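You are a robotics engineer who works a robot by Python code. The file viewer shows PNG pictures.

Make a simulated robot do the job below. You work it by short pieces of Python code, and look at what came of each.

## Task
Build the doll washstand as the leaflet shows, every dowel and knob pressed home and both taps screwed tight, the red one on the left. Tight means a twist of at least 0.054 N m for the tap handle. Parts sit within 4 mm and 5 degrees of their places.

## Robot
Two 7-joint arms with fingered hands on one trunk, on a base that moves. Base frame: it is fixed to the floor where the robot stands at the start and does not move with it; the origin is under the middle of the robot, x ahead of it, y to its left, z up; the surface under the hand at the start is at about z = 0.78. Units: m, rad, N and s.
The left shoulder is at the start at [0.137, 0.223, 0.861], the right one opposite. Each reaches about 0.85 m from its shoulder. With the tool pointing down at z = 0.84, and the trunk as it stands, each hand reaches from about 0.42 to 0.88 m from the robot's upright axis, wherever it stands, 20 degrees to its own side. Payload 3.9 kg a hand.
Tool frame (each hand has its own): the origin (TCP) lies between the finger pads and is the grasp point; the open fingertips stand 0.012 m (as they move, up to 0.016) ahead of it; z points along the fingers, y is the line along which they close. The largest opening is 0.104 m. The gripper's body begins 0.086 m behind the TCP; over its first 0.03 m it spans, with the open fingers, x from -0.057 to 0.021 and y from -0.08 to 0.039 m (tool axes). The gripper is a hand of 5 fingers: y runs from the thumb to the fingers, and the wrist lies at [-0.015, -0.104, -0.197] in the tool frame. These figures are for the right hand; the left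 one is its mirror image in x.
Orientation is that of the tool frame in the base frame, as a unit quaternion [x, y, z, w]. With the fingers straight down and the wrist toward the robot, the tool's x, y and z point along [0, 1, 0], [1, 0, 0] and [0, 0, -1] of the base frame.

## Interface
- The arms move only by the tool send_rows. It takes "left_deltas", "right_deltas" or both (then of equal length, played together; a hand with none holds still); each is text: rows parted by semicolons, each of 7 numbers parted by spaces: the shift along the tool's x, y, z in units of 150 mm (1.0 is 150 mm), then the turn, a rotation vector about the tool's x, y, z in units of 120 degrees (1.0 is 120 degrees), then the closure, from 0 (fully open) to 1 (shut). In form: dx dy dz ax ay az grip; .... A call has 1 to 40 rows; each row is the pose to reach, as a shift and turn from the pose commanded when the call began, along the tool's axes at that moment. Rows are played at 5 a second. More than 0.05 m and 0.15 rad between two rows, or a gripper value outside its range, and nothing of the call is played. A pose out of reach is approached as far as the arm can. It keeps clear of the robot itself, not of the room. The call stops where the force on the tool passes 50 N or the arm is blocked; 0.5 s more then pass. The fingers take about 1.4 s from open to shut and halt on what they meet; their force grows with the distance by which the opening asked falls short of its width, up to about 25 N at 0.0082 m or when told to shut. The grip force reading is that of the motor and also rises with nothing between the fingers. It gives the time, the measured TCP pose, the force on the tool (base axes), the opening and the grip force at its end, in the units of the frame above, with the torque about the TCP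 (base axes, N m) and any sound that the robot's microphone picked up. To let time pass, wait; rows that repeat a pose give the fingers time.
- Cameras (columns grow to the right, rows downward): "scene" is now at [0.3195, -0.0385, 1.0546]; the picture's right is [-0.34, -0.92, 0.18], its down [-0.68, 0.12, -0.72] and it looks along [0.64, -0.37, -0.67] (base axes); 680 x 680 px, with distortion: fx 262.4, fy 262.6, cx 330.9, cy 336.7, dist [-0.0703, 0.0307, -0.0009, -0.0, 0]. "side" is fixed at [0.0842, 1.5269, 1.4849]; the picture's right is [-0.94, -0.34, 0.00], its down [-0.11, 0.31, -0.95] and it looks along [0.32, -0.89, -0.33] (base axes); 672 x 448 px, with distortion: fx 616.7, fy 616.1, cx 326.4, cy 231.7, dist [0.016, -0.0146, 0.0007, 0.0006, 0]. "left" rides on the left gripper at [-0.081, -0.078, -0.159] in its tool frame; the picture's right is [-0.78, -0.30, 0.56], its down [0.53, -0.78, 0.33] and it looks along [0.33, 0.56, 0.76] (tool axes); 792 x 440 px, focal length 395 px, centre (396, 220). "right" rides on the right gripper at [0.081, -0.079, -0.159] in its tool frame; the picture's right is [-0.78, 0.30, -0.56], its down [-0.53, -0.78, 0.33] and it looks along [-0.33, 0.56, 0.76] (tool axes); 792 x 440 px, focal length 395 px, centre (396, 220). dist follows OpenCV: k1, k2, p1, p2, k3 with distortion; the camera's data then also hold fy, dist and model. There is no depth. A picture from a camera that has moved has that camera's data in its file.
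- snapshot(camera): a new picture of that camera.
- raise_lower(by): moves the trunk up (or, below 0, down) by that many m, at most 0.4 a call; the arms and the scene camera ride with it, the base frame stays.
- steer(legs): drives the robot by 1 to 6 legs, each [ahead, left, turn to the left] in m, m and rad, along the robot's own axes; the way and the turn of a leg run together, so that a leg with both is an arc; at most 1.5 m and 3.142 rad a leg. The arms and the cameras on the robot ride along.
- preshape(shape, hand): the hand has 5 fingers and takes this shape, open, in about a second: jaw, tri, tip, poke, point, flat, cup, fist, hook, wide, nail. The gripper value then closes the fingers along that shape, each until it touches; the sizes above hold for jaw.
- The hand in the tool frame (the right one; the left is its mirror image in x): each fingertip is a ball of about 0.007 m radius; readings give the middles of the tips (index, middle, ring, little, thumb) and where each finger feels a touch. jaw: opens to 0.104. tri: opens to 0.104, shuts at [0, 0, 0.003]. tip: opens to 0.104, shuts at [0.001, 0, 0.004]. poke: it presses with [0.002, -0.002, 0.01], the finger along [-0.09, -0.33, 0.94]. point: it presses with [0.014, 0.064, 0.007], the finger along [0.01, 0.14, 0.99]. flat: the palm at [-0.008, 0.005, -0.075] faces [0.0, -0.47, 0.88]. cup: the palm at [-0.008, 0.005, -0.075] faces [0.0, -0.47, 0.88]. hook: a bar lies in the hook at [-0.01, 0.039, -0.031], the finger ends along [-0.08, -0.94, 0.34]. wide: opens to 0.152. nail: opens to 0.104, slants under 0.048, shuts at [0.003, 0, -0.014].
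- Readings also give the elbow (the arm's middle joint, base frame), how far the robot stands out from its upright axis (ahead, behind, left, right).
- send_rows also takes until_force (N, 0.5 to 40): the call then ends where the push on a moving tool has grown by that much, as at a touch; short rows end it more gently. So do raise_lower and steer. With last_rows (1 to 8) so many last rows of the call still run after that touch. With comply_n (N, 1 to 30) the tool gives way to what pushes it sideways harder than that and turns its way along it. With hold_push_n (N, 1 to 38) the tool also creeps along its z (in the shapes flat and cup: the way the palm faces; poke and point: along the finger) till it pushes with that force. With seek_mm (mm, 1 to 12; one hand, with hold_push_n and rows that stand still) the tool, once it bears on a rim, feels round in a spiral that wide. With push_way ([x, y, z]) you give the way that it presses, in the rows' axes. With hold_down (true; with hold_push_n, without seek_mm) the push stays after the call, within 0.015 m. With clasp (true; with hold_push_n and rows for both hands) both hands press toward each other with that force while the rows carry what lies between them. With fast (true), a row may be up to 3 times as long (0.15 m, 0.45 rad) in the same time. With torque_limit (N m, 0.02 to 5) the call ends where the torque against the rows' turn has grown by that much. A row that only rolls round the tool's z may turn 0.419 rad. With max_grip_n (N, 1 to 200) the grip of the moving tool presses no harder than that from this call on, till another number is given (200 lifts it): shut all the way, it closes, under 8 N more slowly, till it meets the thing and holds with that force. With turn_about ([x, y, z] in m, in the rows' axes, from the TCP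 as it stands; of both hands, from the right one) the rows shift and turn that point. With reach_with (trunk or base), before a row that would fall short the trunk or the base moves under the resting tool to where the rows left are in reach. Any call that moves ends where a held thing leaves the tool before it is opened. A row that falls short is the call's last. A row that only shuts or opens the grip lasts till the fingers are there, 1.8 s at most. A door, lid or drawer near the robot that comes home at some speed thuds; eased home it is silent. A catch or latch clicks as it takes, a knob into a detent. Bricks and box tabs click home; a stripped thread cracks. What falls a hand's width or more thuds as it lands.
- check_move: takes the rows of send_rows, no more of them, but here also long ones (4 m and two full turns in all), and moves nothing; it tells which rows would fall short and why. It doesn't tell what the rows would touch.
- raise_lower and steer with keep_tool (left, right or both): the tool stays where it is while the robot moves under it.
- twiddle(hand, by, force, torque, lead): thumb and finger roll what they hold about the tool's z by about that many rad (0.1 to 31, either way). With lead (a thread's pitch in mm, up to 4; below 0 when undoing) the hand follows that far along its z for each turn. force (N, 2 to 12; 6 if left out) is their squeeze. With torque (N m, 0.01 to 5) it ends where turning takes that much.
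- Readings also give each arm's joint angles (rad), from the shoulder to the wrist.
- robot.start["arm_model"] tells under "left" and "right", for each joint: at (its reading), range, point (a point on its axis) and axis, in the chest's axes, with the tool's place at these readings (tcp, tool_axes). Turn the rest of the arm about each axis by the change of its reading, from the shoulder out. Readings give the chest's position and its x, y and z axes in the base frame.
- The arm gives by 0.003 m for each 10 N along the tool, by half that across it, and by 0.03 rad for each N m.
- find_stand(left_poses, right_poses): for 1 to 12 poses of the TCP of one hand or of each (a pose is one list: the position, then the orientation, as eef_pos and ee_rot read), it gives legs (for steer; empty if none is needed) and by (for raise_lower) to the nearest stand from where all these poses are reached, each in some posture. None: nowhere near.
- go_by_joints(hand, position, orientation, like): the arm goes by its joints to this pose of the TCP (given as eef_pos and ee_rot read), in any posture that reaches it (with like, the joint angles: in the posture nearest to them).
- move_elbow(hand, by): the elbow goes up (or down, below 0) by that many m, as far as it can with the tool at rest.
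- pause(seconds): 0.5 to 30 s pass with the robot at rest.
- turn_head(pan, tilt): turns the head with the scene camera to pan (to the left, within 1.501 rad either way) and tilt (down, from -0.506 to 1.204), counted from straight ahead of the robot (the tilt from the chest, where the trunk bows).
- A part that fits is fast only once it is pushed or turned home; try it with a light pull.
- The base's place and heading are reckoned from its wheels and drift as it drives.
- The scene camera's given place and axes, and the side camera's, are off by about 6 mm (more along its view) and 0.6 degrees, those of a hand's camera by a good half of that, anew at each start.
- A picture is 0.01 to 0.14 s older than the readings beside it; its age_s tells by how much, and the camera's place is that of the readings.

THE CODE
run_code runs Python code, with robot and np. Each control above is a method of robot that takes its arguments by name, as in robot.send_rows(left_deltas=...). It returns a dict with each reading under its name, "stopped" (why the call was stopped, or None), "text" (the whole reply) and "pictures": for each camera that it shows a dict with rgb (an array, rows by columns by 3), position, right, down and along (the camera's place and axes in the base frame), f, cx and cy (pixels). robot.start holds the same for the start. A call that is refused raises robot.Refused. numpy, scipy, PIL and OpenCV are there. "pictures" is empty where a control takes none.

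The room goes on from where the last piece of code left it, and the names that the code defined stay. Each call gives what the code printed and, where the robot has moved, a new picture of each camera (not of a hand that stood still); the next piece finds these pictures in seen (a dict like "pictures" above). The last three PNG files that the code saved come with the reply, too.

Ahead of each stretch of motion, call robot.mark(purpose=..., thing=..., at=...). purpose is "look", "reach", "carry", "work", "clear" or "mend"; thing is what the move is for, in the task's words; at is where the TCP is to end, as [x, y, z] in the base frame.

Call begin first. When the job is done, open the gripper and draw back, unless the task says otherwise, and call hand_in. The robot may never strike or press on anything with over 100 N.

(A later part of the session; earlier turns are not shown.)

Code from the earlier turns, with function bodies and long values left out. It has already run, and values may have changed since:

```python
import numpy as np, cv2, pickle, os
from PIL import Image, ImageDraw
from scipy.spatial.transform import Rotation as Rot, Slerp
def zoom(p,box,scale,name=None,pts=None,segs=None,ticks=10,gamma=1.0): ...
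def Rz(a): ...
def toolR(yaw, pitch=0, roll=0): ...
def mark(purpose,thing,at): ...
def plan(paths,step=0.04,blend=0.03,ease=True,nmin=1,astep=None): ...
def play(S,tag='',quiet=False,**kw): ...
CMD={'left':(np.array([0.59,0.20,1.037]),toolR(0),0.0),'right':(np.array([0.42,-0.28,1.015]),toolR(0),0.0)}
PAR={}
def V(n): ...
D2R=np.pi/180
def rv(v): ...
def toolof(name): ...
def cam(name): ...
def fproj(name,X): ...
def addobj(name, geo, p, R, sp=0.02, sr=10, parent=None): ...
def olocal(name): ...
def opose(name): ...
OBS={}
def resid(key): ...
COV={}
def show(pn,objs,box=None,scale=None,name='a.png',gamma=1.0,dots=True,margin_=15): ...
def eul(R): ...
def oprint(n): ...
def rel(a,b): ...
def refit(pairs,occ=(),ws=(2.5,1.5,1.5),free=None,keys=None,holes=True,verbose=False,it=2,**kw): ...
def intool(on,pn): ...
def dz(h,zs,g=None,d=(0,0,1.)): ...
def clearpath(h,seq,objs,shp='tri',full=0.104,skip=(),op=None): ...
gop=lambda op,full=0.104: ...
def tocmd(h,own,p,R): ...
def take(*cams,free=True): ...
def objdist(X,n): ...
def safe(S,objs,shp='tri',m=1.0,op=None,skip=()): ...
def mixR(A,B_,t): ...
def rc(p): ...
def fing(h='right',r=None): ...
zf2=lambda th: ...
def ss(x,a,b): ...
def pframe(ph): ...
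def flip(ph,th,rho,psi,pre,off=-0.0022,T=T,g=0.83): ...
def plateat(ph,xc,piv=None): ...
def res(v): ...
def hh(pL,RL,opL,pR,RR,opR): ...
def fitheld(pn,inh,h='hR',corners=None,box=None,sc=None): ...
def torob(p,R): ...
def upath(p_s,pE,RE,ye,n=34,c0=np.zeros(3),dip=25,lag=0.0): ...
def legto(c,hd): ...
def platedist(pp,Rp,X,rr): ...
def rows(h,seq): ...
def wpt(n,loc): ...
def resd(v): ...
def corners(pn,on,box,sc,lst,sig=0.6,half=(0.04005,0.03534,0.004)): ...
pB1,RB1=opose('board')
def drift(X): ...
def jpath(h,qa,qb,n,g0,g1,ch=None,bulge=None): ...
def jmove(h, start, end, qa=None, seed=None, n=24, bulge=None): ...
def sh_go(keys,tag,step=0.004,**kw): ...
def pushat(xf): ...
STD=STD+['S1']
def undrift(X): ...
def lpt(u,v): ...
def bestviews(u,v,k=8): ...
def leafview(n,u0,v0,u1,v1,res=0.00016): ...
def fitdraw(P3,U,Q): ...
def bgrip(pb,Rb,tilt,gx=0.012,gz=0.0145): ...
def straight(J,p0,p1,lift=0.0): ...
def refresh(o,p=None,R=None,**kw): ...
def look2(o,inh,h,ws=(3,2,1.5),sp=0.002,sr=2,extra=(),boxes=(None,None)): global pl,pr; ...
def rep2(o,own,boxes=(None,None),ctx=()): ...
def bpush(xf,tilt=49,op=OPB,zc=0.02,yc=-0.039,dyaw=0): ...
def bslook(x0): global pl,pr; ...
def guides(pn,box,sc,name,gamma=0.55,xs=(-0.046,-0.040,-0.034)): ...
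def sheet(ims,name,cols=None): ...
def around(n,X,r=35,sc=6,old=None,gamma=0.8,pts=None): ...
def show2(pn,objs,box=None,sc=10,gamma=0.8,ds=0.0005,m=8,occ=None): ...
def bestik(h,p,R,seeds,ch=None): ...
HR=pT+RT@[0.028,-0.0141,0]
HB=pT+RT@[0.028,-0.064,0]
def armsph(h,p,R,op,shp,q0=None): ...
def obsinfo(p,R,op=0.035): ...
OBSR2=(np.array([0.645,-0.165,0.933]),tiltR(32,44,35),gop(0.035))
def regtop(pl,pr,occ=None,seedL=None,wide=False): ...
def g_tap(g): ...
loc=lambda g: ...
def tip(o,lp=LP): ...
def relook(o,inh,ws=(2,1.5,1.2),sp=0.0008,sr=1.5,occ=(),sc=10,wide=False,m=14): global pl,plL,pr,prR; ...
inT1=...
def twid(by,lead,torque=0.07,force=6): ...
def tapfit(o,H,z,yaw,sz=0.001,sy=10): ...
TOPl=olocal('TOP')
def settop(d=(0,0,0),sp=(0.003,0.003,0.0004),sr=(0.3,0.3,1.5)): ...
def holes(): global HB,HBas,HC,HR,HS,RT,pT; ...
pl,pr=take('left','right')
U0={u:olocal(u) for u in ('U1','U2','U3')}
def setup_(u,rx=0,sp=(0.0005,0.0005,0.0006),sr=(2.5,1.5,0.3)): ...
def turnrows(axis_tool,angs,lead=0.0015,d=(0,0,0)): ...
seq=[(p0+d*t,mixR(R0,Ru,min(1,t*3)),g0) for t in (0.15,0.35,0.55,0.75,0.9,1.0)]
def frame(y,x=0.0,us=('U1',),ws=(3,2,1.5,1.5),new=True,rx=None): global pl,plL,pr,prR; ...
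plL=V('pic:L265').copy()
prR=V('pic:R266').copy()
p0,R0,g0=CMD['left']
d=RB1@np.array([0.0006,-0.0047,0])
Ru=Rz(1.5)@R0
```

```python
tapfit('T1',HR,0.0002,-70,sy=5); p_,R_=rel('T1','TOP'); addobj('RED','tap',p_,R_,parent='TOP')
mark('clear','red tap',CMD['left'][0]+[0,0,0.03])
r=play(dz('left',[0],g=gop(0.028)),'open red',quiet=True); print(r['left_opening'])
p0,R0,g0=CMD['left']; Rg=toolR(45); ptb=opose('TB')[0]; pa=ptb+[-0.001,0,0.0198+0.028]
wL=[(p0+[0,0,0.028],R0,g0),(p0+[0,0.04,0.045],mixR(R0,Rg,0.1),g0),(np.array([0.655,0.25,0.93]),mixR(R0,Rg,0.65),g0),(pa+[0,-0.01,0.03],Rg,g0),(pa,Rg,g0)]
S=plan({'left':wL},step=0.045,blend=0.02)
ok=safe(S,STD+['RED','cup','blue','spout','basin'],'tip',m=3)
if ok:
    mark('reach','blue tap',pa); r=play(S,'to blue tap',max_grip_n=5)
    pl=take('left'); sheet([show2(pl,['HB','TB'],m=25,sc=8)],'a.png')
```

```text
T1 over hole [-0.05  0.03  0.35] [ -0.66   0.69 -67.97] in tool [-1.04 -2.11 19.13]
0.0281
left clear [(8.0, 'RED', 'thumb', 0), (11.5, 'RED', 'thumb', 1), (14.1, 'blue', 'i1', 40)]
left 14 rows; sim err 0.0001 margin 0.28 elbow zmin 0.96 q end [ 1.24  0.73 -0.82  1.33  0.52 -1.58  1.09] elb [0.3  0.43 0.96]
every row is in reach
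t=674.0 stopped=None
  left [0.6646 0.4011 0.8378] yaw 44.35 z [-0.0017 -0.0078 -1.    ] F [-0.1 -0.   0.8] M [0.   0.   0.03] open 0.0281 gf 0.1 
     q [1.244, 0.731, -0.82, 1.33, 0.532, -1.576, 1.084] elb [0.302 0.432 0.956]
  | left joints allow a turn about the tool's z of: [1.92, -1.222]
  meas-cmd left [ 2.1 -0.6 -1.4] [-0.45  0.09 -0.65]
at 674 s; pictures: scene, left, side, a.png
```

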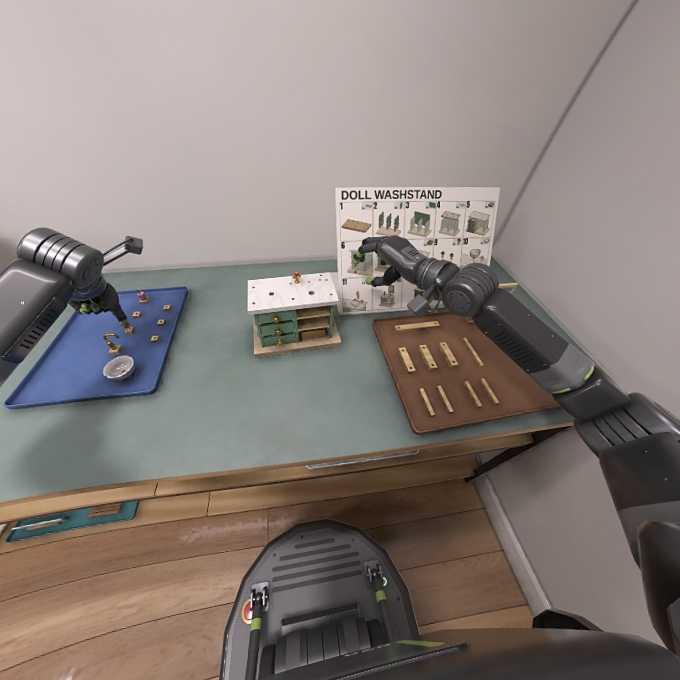

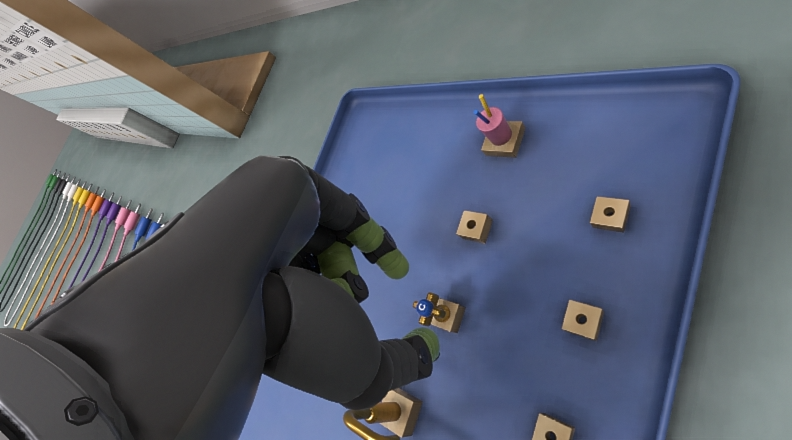

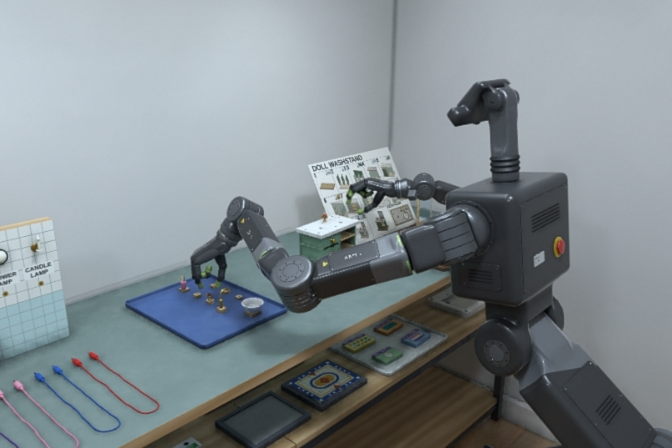

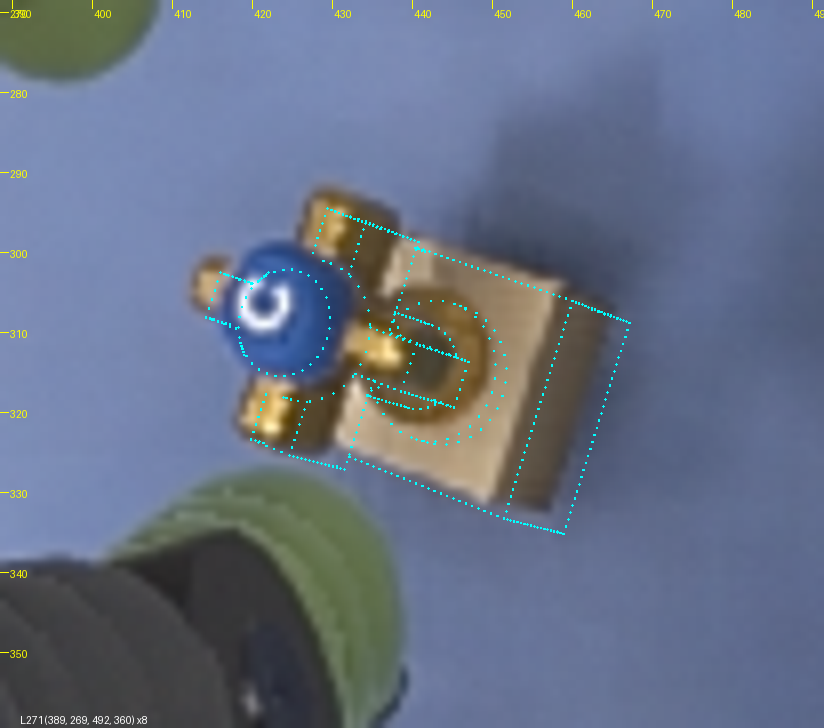

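```python
refresh('HB',opose('HB')[0]+[0.0008,0.0013,0],sp=[0.002,0.002,0.0003],sr=[0.1,0.1,2]); 
refit([(pl,o) for o in ('HB','TB')],occ=['HB','TB'],ws=(3,2,1.5,1.2),free=['obj:HB','obj:TB'],spacing=1.5,verbose=True); oprint('HB'); oprint('TB')
a1=show2(pl,['HB','TB'],m=15,sc=8)
ptap=opose('TB')[0]; Rg=toolR(45.3); pg=ptap-Rg@np.array([-0.0007,-0.0005,0.0195]); pc,Rc=tocmd('left',pl,pg,Rg); print(pg,pc)
S=plan({'left':[(pc+[0,0,0.012],Rc,gop(0.028)),(pc,Rc,gop(0.028))]},step=0.012,blend=0.008)
print(clearpath('left',S['left'],['spout','cup'],'tip'))
mark('reach','blue tap',pg); r=play(S,'down to blue')
pl=take('left'); refit([(pl,o) for o in ('HB','TB')],occ=['HB','TB'],ws=(4,3,2,1.5,1.2),free=['pic:'+pl],spacing=1.5,verbose=True); it_=intool('TB',pl)[0]*1000; print('in tool',it_)
sheet([a1,show2(pl,['HB','TB'],m=15,sc=8)],'a.png')
if np.abs(it_-[-0.7,-0.5,19.5]).max()<1.6:
    r=play(dz('left',[0],g=1.0),'close blue',max_grip_n=5); fing('left')
```

```text
('L271', 'HB', 'e') 75 med 0.14 px, >1px: 0
('L271', 'TB', 'e') 154 med 0.32 px, >1px: 10
HB [664.2 403.  791.5] rpy [-0.02 -0.01  0.42] sd [0.07 0.16 0.29] [0.1  0.1  0.57]
TB [664.3 403.1 791.6] rpy [-0.2  -0.28  1.25] sd [0.1  0.13 0.1 ] [0.33 0.26 0.75]
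[0.6641 0.404  0.8111] [0.6626 0.4044 0.8122]
[(17.6, 'spout', 'thumb2', 3), (18.0, 'spout', 'thumb2', 2), (19.1, 'spout', 'thumb2', 1)]
t=675.2 stopped=None
  left [0.6641 0.403  0.8105] yaw 45.18 z [-0.002   0.0004 -1.    ] F [-0.3  1.1  0. ] M [0.01 0.   0.01] open 0.0281 gf 0.1 
     q [1.197, 0.724, -0.827, 1.314, 0.501, -1.531, 1.114] elb [0.297 0.432 0.949]
  | left joints allow a turn about the tool's z of: [1.92, -1.047]
  meas-cmd left [ 1.5 -1.4 -1.7] [-0.32  0.15 -0.52]
('L272', 'HB', 'e') 71 med 0.18 px, >1px: 0
('L272', 'TB', 'e') 168 med 0.33 px, >1px: 11
in tool [-0.5855 -0.7572 19.8787]
t=676.7 stopped=None
  left [0.6641 0.4031 0.8105] yaw 45.18 z [-0.002   0.0004 -1.    ] F [ 0.1  0.  -0.1] M [ 0.01 -0.04  0.02] open 0.0052 gf 5.2 
     q [1.197, 0.724, -0.827, 1.314, 0.501, -1.532, 1.114] elb [0.297 0.432 0.949]
  | left_mean force: [0.0, 0.13, 0.0]
  | left_touch: [[-0.0011, 0.0049, 0.0045], -, -, -, [-0.0001, -0.0093, 0.0032]]
  | right_mean force: [-0.1, 0.17, -0.01]
  | left joints allow a turn about the tool's z of: [1.92, -1.047]
  meas-cmd left [ 1.5 -1.3 -1.7] [-0.32  0.15 -0.52]
   i [671.  409.2 805.5] tool [-0.6  9.2  5. ] touch-mid W [-2.7 -3.4  0.5]
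   m [654.5 406.3 862.4] tool [  9.1  -4.6 -51.9] touch-mid W None
   t [653.9 393.3 808.2] tool [  0.3 -14.2   2.3] touch-mid W [ 3.7  3.2 -0.9]
at 677 s; pictures: scene, left, side, a.png
```

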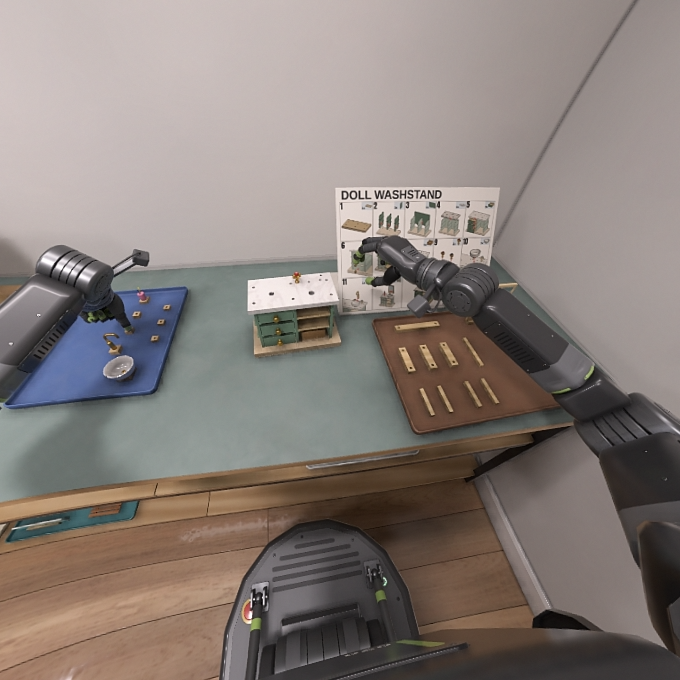

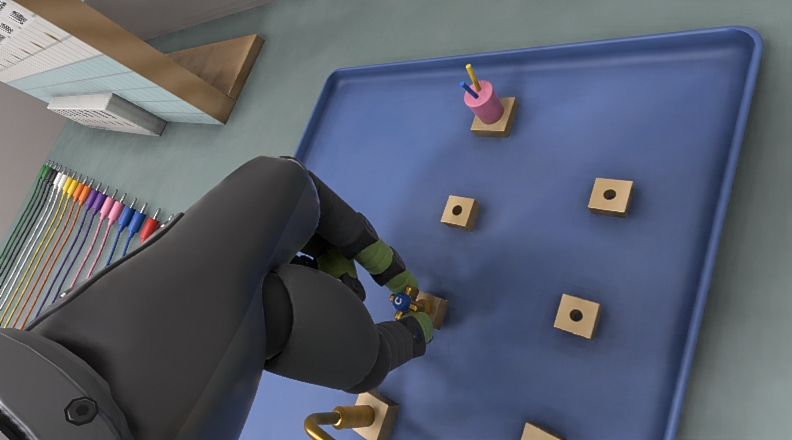

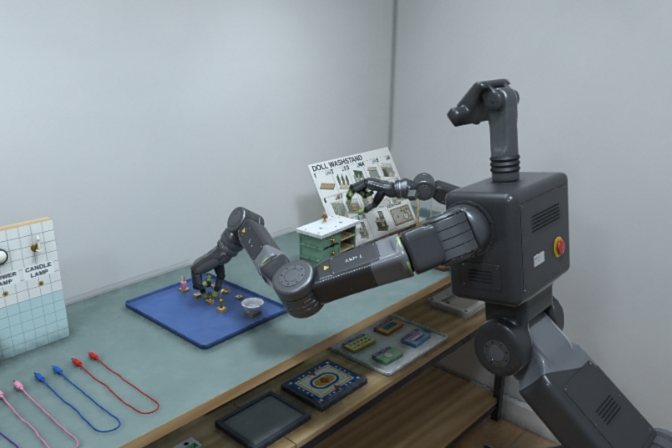

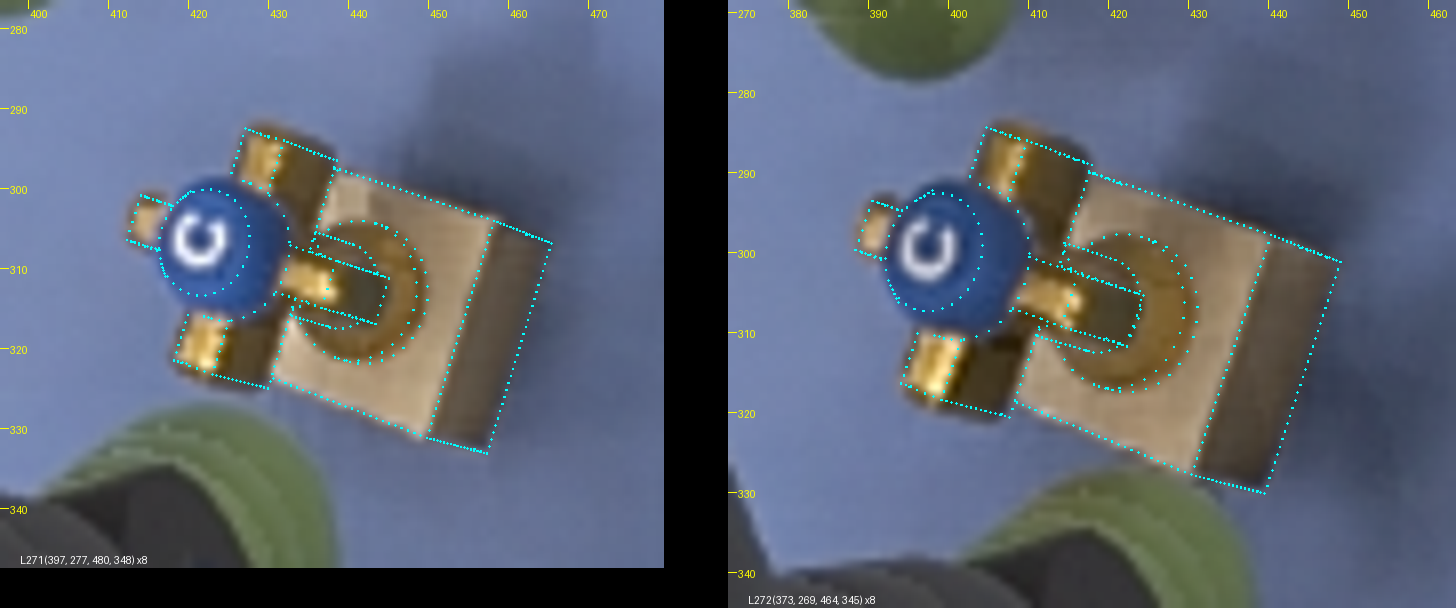

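```python
plb=take('left')
p0,R0,g0=CMD['left']; Ri=toolR(-25); pa=HB+[0,0,0.0195+0.0077+0.005]+[-0.003,-0.0005,0]
wL=[(p0+[0.0,-0.012,0.06],R0,1.0),(np.array([0.66,0.22,0.965]),mixR(R0,Ri,0.45),1.0),(np.array([0.645,0.02,0.985]),mixR(R0,Ri,0.9),1.0),(pa+[0,0.006,0.03],Ri,1.0),(pa+[0,0,0.01],Ri,1.0),(pa,Ri,1.0)]
S0=dz('left',[0.003,0.008,0.014]); sv=CMD['left']; CMD['left']=S0['left'][-1]
S=plan({'left':wL},step=0.045,blend=0.025); CMD['left']=sv; S['left']=S0['left']+S['left']
ok=safe(S,STD+['RED','cup','spout','basin'],'tip',m=5,op=0.009)
tipd=min(min(objdist((p-[0,0,0.0272])[None],o)[0] for o in ('RED','spout')) for p,R,g in S['left']); print('pin clear',tipd,[round(float(p[2]),3) for p,R,g in S['left']])
print(hh(pa,Ri,0.03,*OBSR2[:2],0.035))
if ok and tipd>0.012:
    mark('carry','blue tap',HB+[0,0,0.024]); r=play(S,'carry blue'); fing('left')
    plL=np.array([0.003,0.001,0.0004,-0.001,-0.0015,-0.001]); frame(0.0003,0,ws=(6,4,2.5,1.5))
    addobj('T2','tap',HB,np.eye(3)); tp,tR=toolof(pl); inT2=(np.array([-0.0008,-0.0012,0.0195]),toolR(45).T)
    refresh('T2',tp+tR@inT2[0],tR@inT2[1],sp=0.001,sr=2.5); refit([(n,'T2') for n in (pl,pr)],occ=['T2','TOP'],ws=(2.5,1.5,1.2),free=['obj:T2'],spacing=1.5)
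    oprint('T2'); inT2=intool('T2',pl); print(inT2[0]*1000,'hole-tip',(HB-tip('T2'))*1000); sheet([show2(n,['T2'],m=18,sc=9,occ=['T2','TOP']) for n in (pl,pr)],'a.png')
```

```text
left clear [(20.2, 'spout', 'thumb2', 0), (20.5, 'spout', 'thumb2', 1), (20.9, 'spout', 'thumb2', 2)]
left 18 rows; sim err 0.0001 margin 0.27 elbow zmin 0.95 q end [ 1.54  0.01 -0.96  1.19  0.8  -1.49  0.51] elb [0.39 0.22 1.01]
every row is in reach
pin clear 0.016383844685773235 [0.815, 0.82, 0.826, 0.844, 0.874, 0.895, 0.916, 0.936, 0.957, 0.968, 0.972, 0.976, 0.98, 0.984, 0.981, 0.975, 0.957, 0.946]
(np.float64(48.4), 'i2', 'i1')
t=681.5 stopped=None
  left [ 0.6367 -0.0651  0.9478] yaw -25.37 z [ 0.0014 -0.0015 -1.    ] F [-0.8  0.3  0.2] M [0.   0.   0.02] open 0.0052 gf 5.0 
     q [1.532, 0.031, -0.969, 1.234, 0.806, -1.491, 0.529] elb [0.396 0.221 1.014]
  | left_touch: [[-0.0015, 0.0052, 0.0045], -, -, -, [0.0002, -0.0101, 0.0027]]
  | left joints allow a turn about the tool's z of: [1.222, -1.396]
  meas-cmd left [-3.   0.2  1.6] [-0.08 -0.08 -0.37]
   i [643.6 -69.8 941.9] tool [-1.3  8.3  5.9] touch-mid W [-2.9  1.1  1.4]
   m [ 638.7  -55.7 1005.4] tool [  9.3  -2.1 -57.6] touch-mid W None
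   t [624.  -58.7 945.5] tool [  0.3 -14.2   2.3] touch-mid W [ 3.7 -1.8 -0.4]
TOP [  0.07  -0.51 120.33] [-0.18  0.16 -0.19] [0.29 0.16 0.21]
U1 [  0.35 -78.07   0.24] [-0.21  0.19  0.05] [0.14 0.09 0.17]
[array([ 2.15,  1.33,  0.31, -0.05, -0.12, -0.1 ]), array([ 1.14,  0.45, -0.41, -0.01, -0.12,  0.11])] [('L274', 'e', 60, 0.38), ('L274', 'h', 8, 0.82), ('R275', 'e', 256, 0.36), ('R275', 'h', 18, 0.55)]
T2 [637.2 -64.1 928.9] rpy [ -1.86   0.44 -70.01] sd [0.19 0.13 0.07] [0.38 0.54 0.79]
[-1.5993 -2.614  18.34  ] hole-tip [ 5.959  -1.1887 -7.2308]
at 682 s; pictures: scene, left, side, a.png
```

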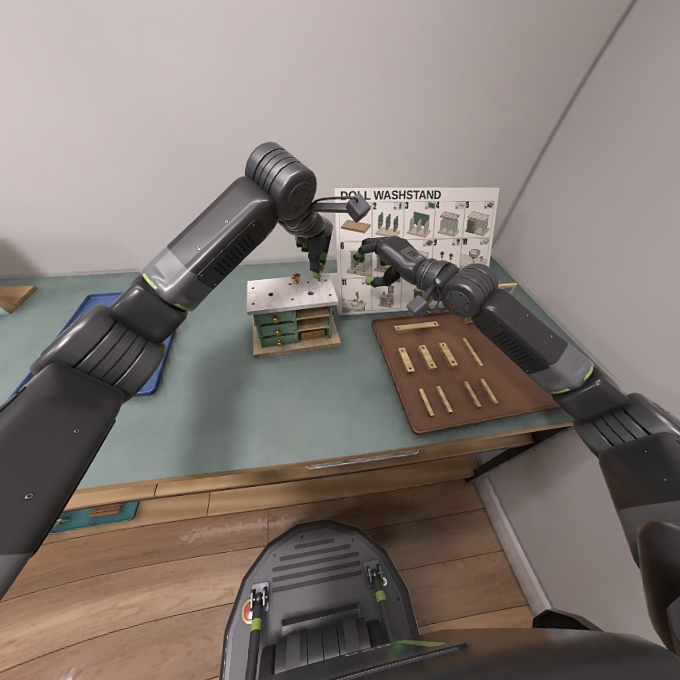

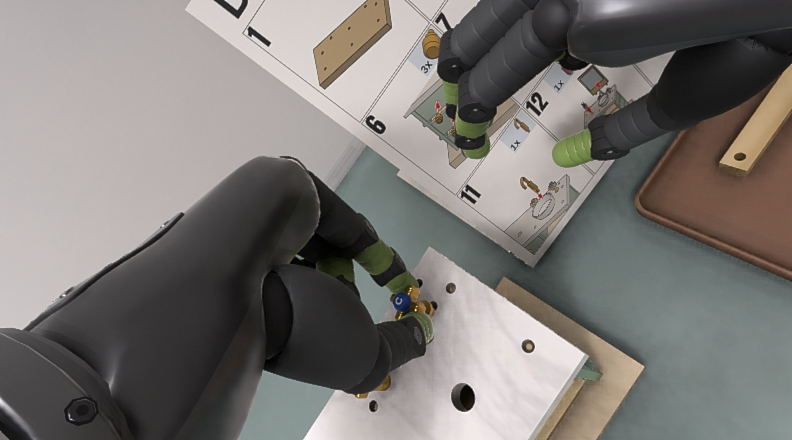

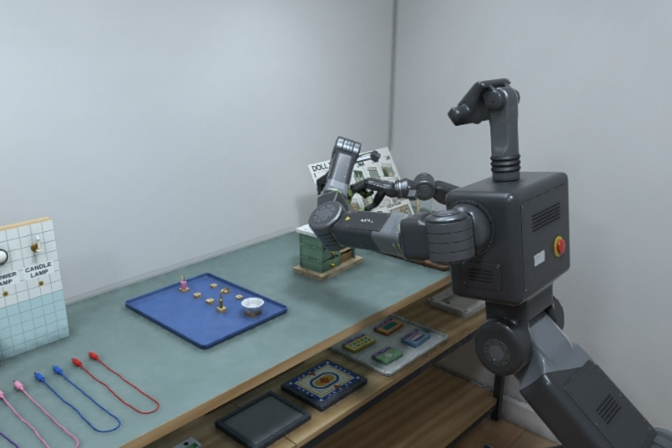

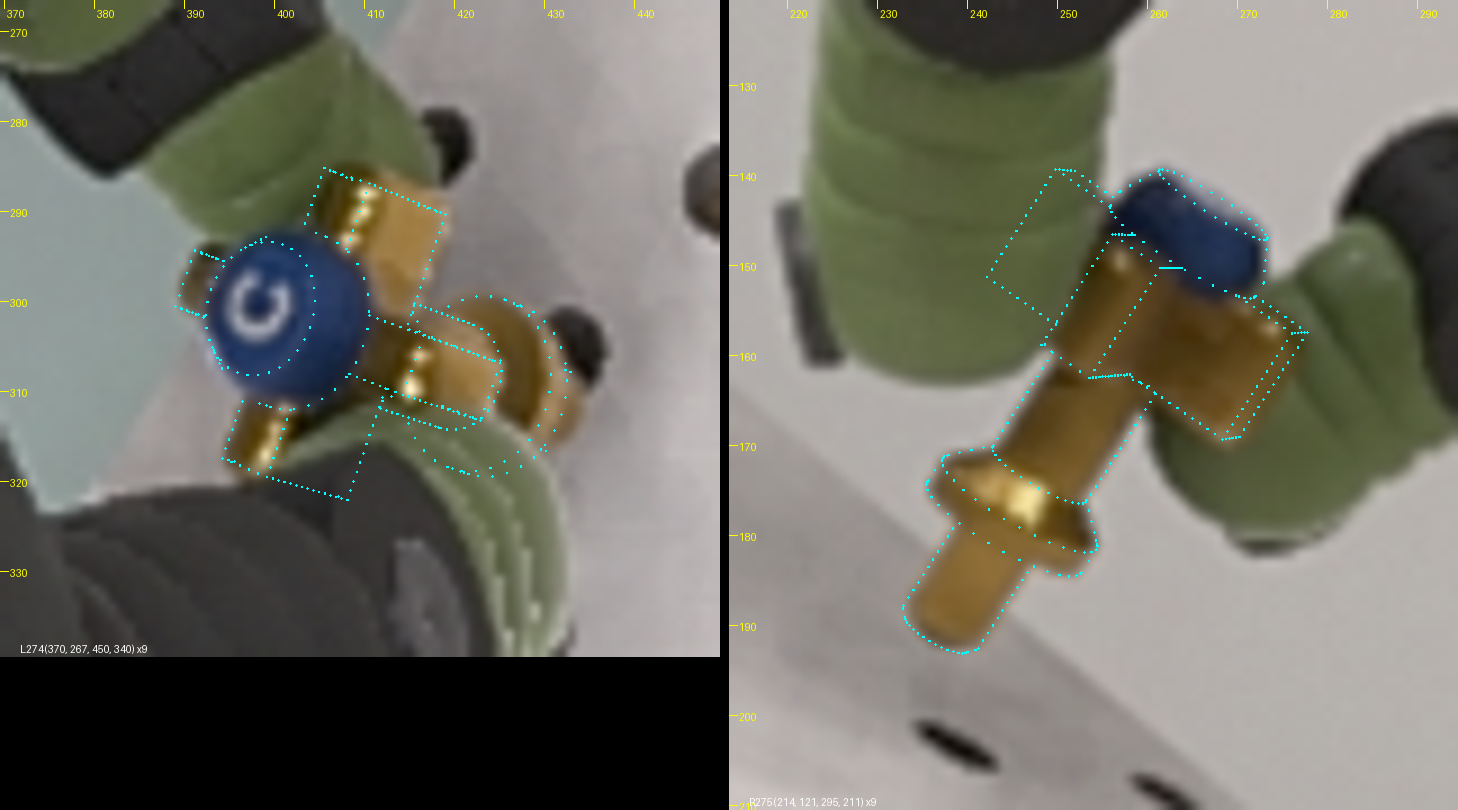

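```python
inT2=relook('T2',inT2,wide=True); print(inT2[0]*1000,'hole-tip',(HB-tip('T2'))*1000); show(pl,STD+['RED'],name='b.png',box=(300,230,660,440))
```

```text
[array([ 2.15,  1.32,  0.34, -0.05, -0.1 , -0.07]), array([ 1.12,  0.45, -0.43, -0.  , -0.1 ,  0.1 ])] [('L276', 'e', 61, 0.4), ('L276', 'h', 8, 0.75), ('R277', 'e', 257, 0.36), ('R277', 'h', 18, 0.58)]
T2 [637.1 -64.2 929. ] rpy [ -2.45   0.25 -70.08] sd [0.18 0.13 0.08] [0.37 0.52 0.78]
[-1.7645 -2.7119 18.3089] hole-tip [ 6.1903 -1.0282 -7.2974]
b.png box (300, 230, 660, 440) scale 3.611
at 682 s; pictures: a.png, b.png
```

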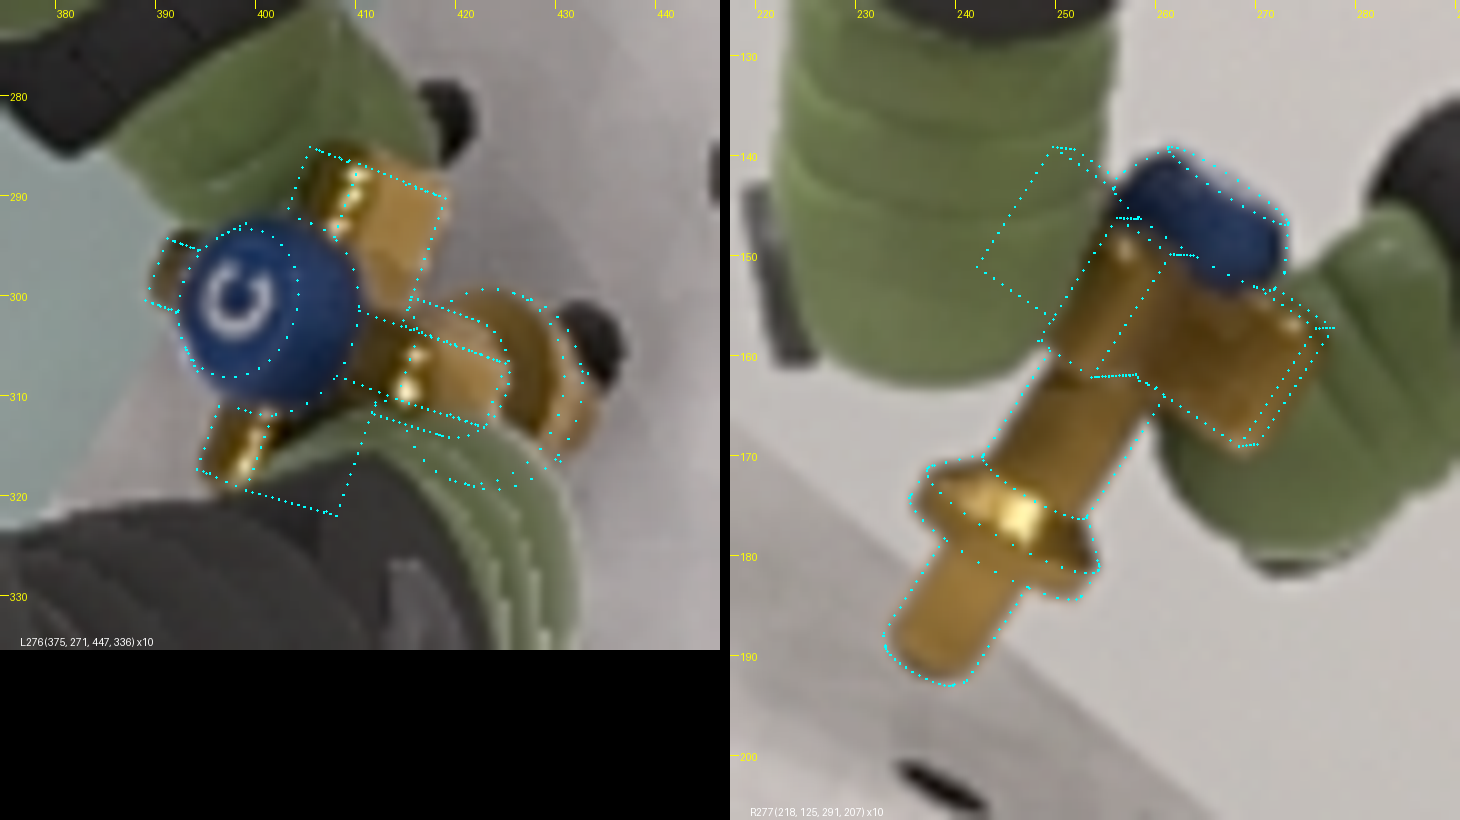

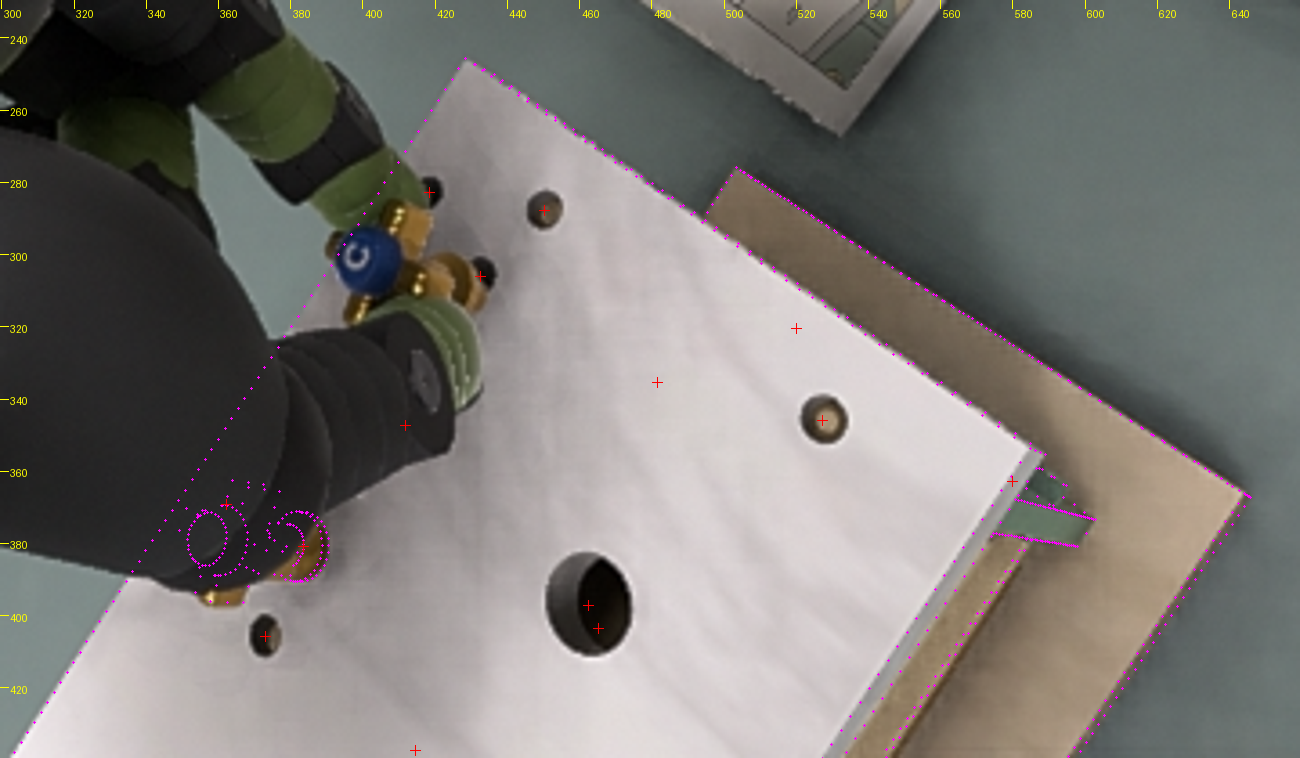

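```python
inT2=(inT2[0],inT1[1]*0+rv(0.5*Rot.from_matrix(inT2[1]@toolR(45)).as_rotvec())@toolR(45).T)
d=HB+[0,0,0.002]-tip('T2')-[0.0003,0,0]; p0,R0,g0=CMD['left']
r=play({'left':[(p0+[d[0]*0.6,d[1]*0.6,d[2]*0.4],R0,1.0),(p0+[d[0]*0.95,d[1],d[2]*0.85],R0,1.0),(p0+d,R0,1.0)]},'over blue hole')
relook('T2',inT2); d=HB-tip('T2'); print('hole-tip',d*1000); a1=Image.open('a.png').copy()
p0,R0,g0=CMD['left']; dd=np.array([d[0],d[1],0])
if np.linalg.norm(dd)<0.002 and -0.004<d[2]<-0.001:
    seq=[(p0+dd+[0,0,-0.0005],R0,1.0)]+[(p0+dd+[0,0,d[2]+z],R0,1.0) for z in (0.0007,-0.001,-0.003,-0.005,-0.007)]
    r=play({'left':seq},'blue pin in',until_force=2.5); fing('left')
    i_=relook('T2',inT2); print('tip-hole',(tip('T2')-HB)*1000, i_[0]*1000); a1.save('b.png')
```

```text
t=682.5 stopped=None
  left [ 0.6439 -0.0656  0.9408] yaw -25.37 z [ 0.0014 -0.0015 -1.    ] F [-0.7  0.2 -0.3] M [0.03 0.02 0.  ] open 0.0052 gf 5.0 
     q [1.529, 0.023, -0.97, 1.201, 0.801, -1.466, 0.511] elb [0.392 0.218 1.012]
  | left_touch: [[-0.0001, 0.0041, 0.0058], -, -, -, [0.0007, -0.009, 0.0034]]
  | left joints allow a turn about the tool's z of: [1.047, -1.222]
  meas-cmd left [-1.7  0.7 -0.1] [-0.08 -0.08 -0.37]
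[array([ 2.  ,  0.84,  0.39, -0.05, -0.  , -0.04]), array([ 1.22,  0.54, -0.47,  0.01, -0.12,  0.13])] [('L278', 'e', 52, 0.12), ('L278', 'h', 8, 1.07), ('R279', 'e', 253, 0.37), ('R279', 'h', 12, 0.48)]
T2 [643.7 -65.3 922.6] rpy [ -1.6    0.29 -70.37] sd [0.18 0.12 0.07] [0.35 0.52 0.75]
hole-tip [-0.5122  0.0536 -0.9037]
at 683 s; pictures: scene, left, side, a.png
```

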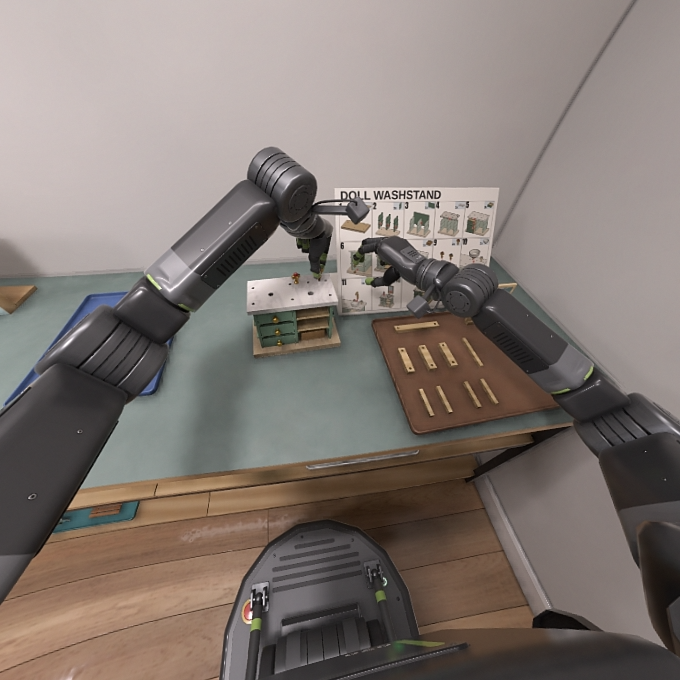

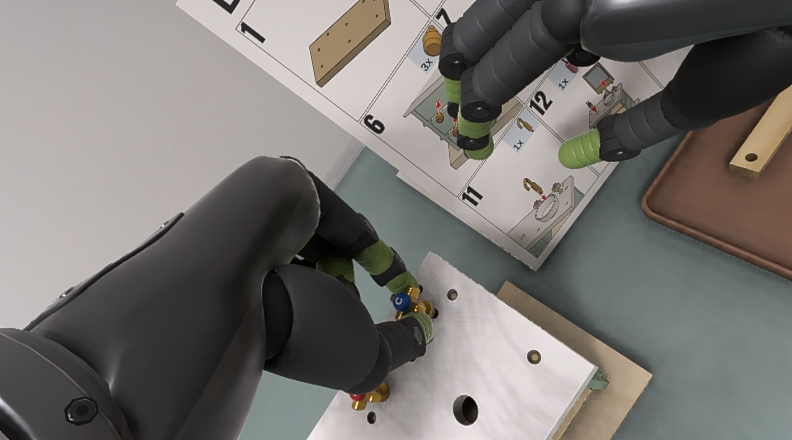

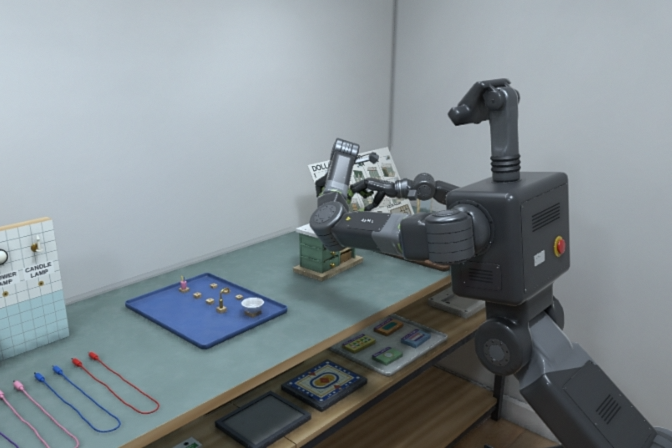

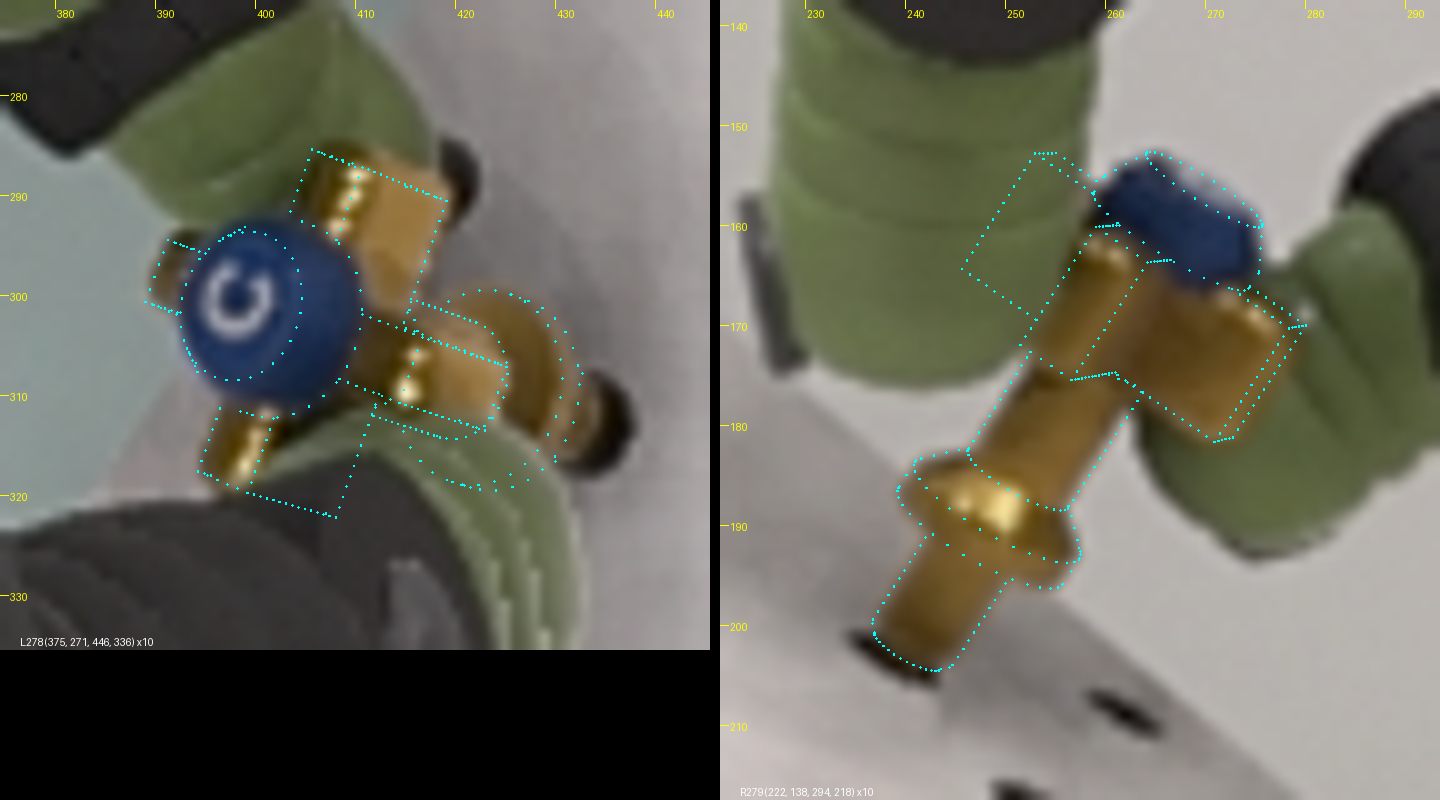

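```python
def circ(pn,c,r,n=(0,0,1.)):
    t=np.linspace(0,2*np.pi,40); return fproj(pn,c+r*np.c_[np.cos(t),np.sin(t),0*t])
def ringview(pn,rings,r=12,sc=24,gamma=0.7):
    u=fproj(pn,rings[0][0]); box=(int(u[0]-r),int(u[1]-r),int(u[0]+r),int(u[1]+r)); im=zoom(cam(pn),box,sc,gamma=gamma,ticks=5); d=ImageDraw.Draw(im)
    for (c,rr),col in zip(rings,[(255,0,0),(0,255,255),(0,255,0)]):
        for q in circ(pn,c,rr): x,y=(q[0]-box[0]+0.5)*sc,(q[1]-box[1]+0.5)*sc; d.ellipse([x-1.2,y-1.2,x+1.2,y+1.2],fill=col)
    d.text((20,im.height-14),pn+str(box)+' x%g'%sc,fill='white'); return im
sheet([ringview(n,[(HB,0.0026),(tip('T2'),0.0023)]) for n in (pl,pr)],'a.png')
```

```text
at 683 s; pictures: a.png
```

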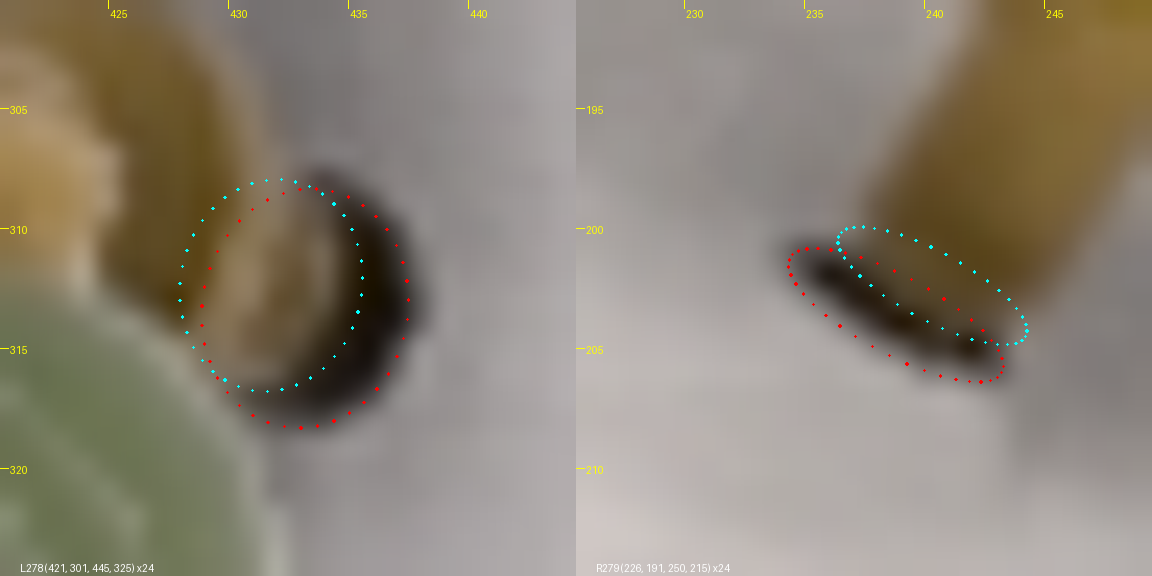

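```python
p0,R0,g0=CMD['left']; dd=np.array([-0.0008,-0.0001,0])
seq=[(p0+dd,R0,1.0)]+[(p0+dd+[0,0,z],R0,1.0) for z in (-0.001,-0.0025,-0.004,-0.006,-0.008)]
r=play({'left':seq},'blue pin in',until_force=2.5); fing('left')
frame(-0.0005,0); tapfit('T2',HB,0.0047,-70,sy=4)
```

```text
t=684.5 stopped=stopped in row 6 (left hand): the force on the tool changed by as much as was asked; the commanded pose now lies on the row's line, as far along as the tool got
  left [ 0.6426 -0.0667  0.9362] yaw -25.37 z [ 0.0014 -0.0015 -1.    ] F [-0.4 -0.7  2.4] M [-0.01  0.01  0.03] open 0.0054 gf 5.3 
     q [1.52, 0.023, -0.974, 1.206, 0.796, -1.463, 0.515] elb [0.393 0.218 1.01 ]
  | left_touch: [[-0.0003, 0.0044, 0.0046], -, -, -, [-0.0005, -0.0099, 0.0034]]
  | left joints allow a turn about the tool's z of: [1.047, -1.222]
  | stopped in row 6 (left hand): the force on the tool changed by as much as was asked; the commanded pose now lies on the row's line, as far along as the tool got
  meas-cmd left [0. 0. 0.] [0. 0. 0.]
   i [649.5 -71.5 930.3] tool [-1.3  8.3  5.9] touch-mid W [-3.1  2.6  1.3]
   m [644.6 -57.3 993.8] tool [  9.3  -2.1 -57.6] touch-mid W None
   t [629.9 -60.4 933.9] tool [  0.3 -14.2   2.3] touch-mid W [ 3.5 -2.6 -1.1]
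TOP [  0.97  -0.42 119.89] [-0.12  0.23  0.01] [0.3  0.18 0.22]
U1 [  0.55 -78.15   0.22] [-0.13  0.24  0.13] [0.13 0.09 0.17]
[array([ 2.09,  1.49,  2.29, -0.09, -0.23, -0.  ]), array([ 1.93,  0.65, -0.99,  0.03, -0.07,  0.13])] [('L280', 'e', 33, 0.3), ('L280', 'h', 4, 3.35), ('R281', 'e', 249, 0.35), ('R281', 'h', 14, 0.93)]
T2 over hole [-0.21 -0.08  4.94] [  0.23  -0.2  -68.14] in tool [-0.44 -1.07 19.77]
at 684 s; pictures: scene, left, side, a.png
```

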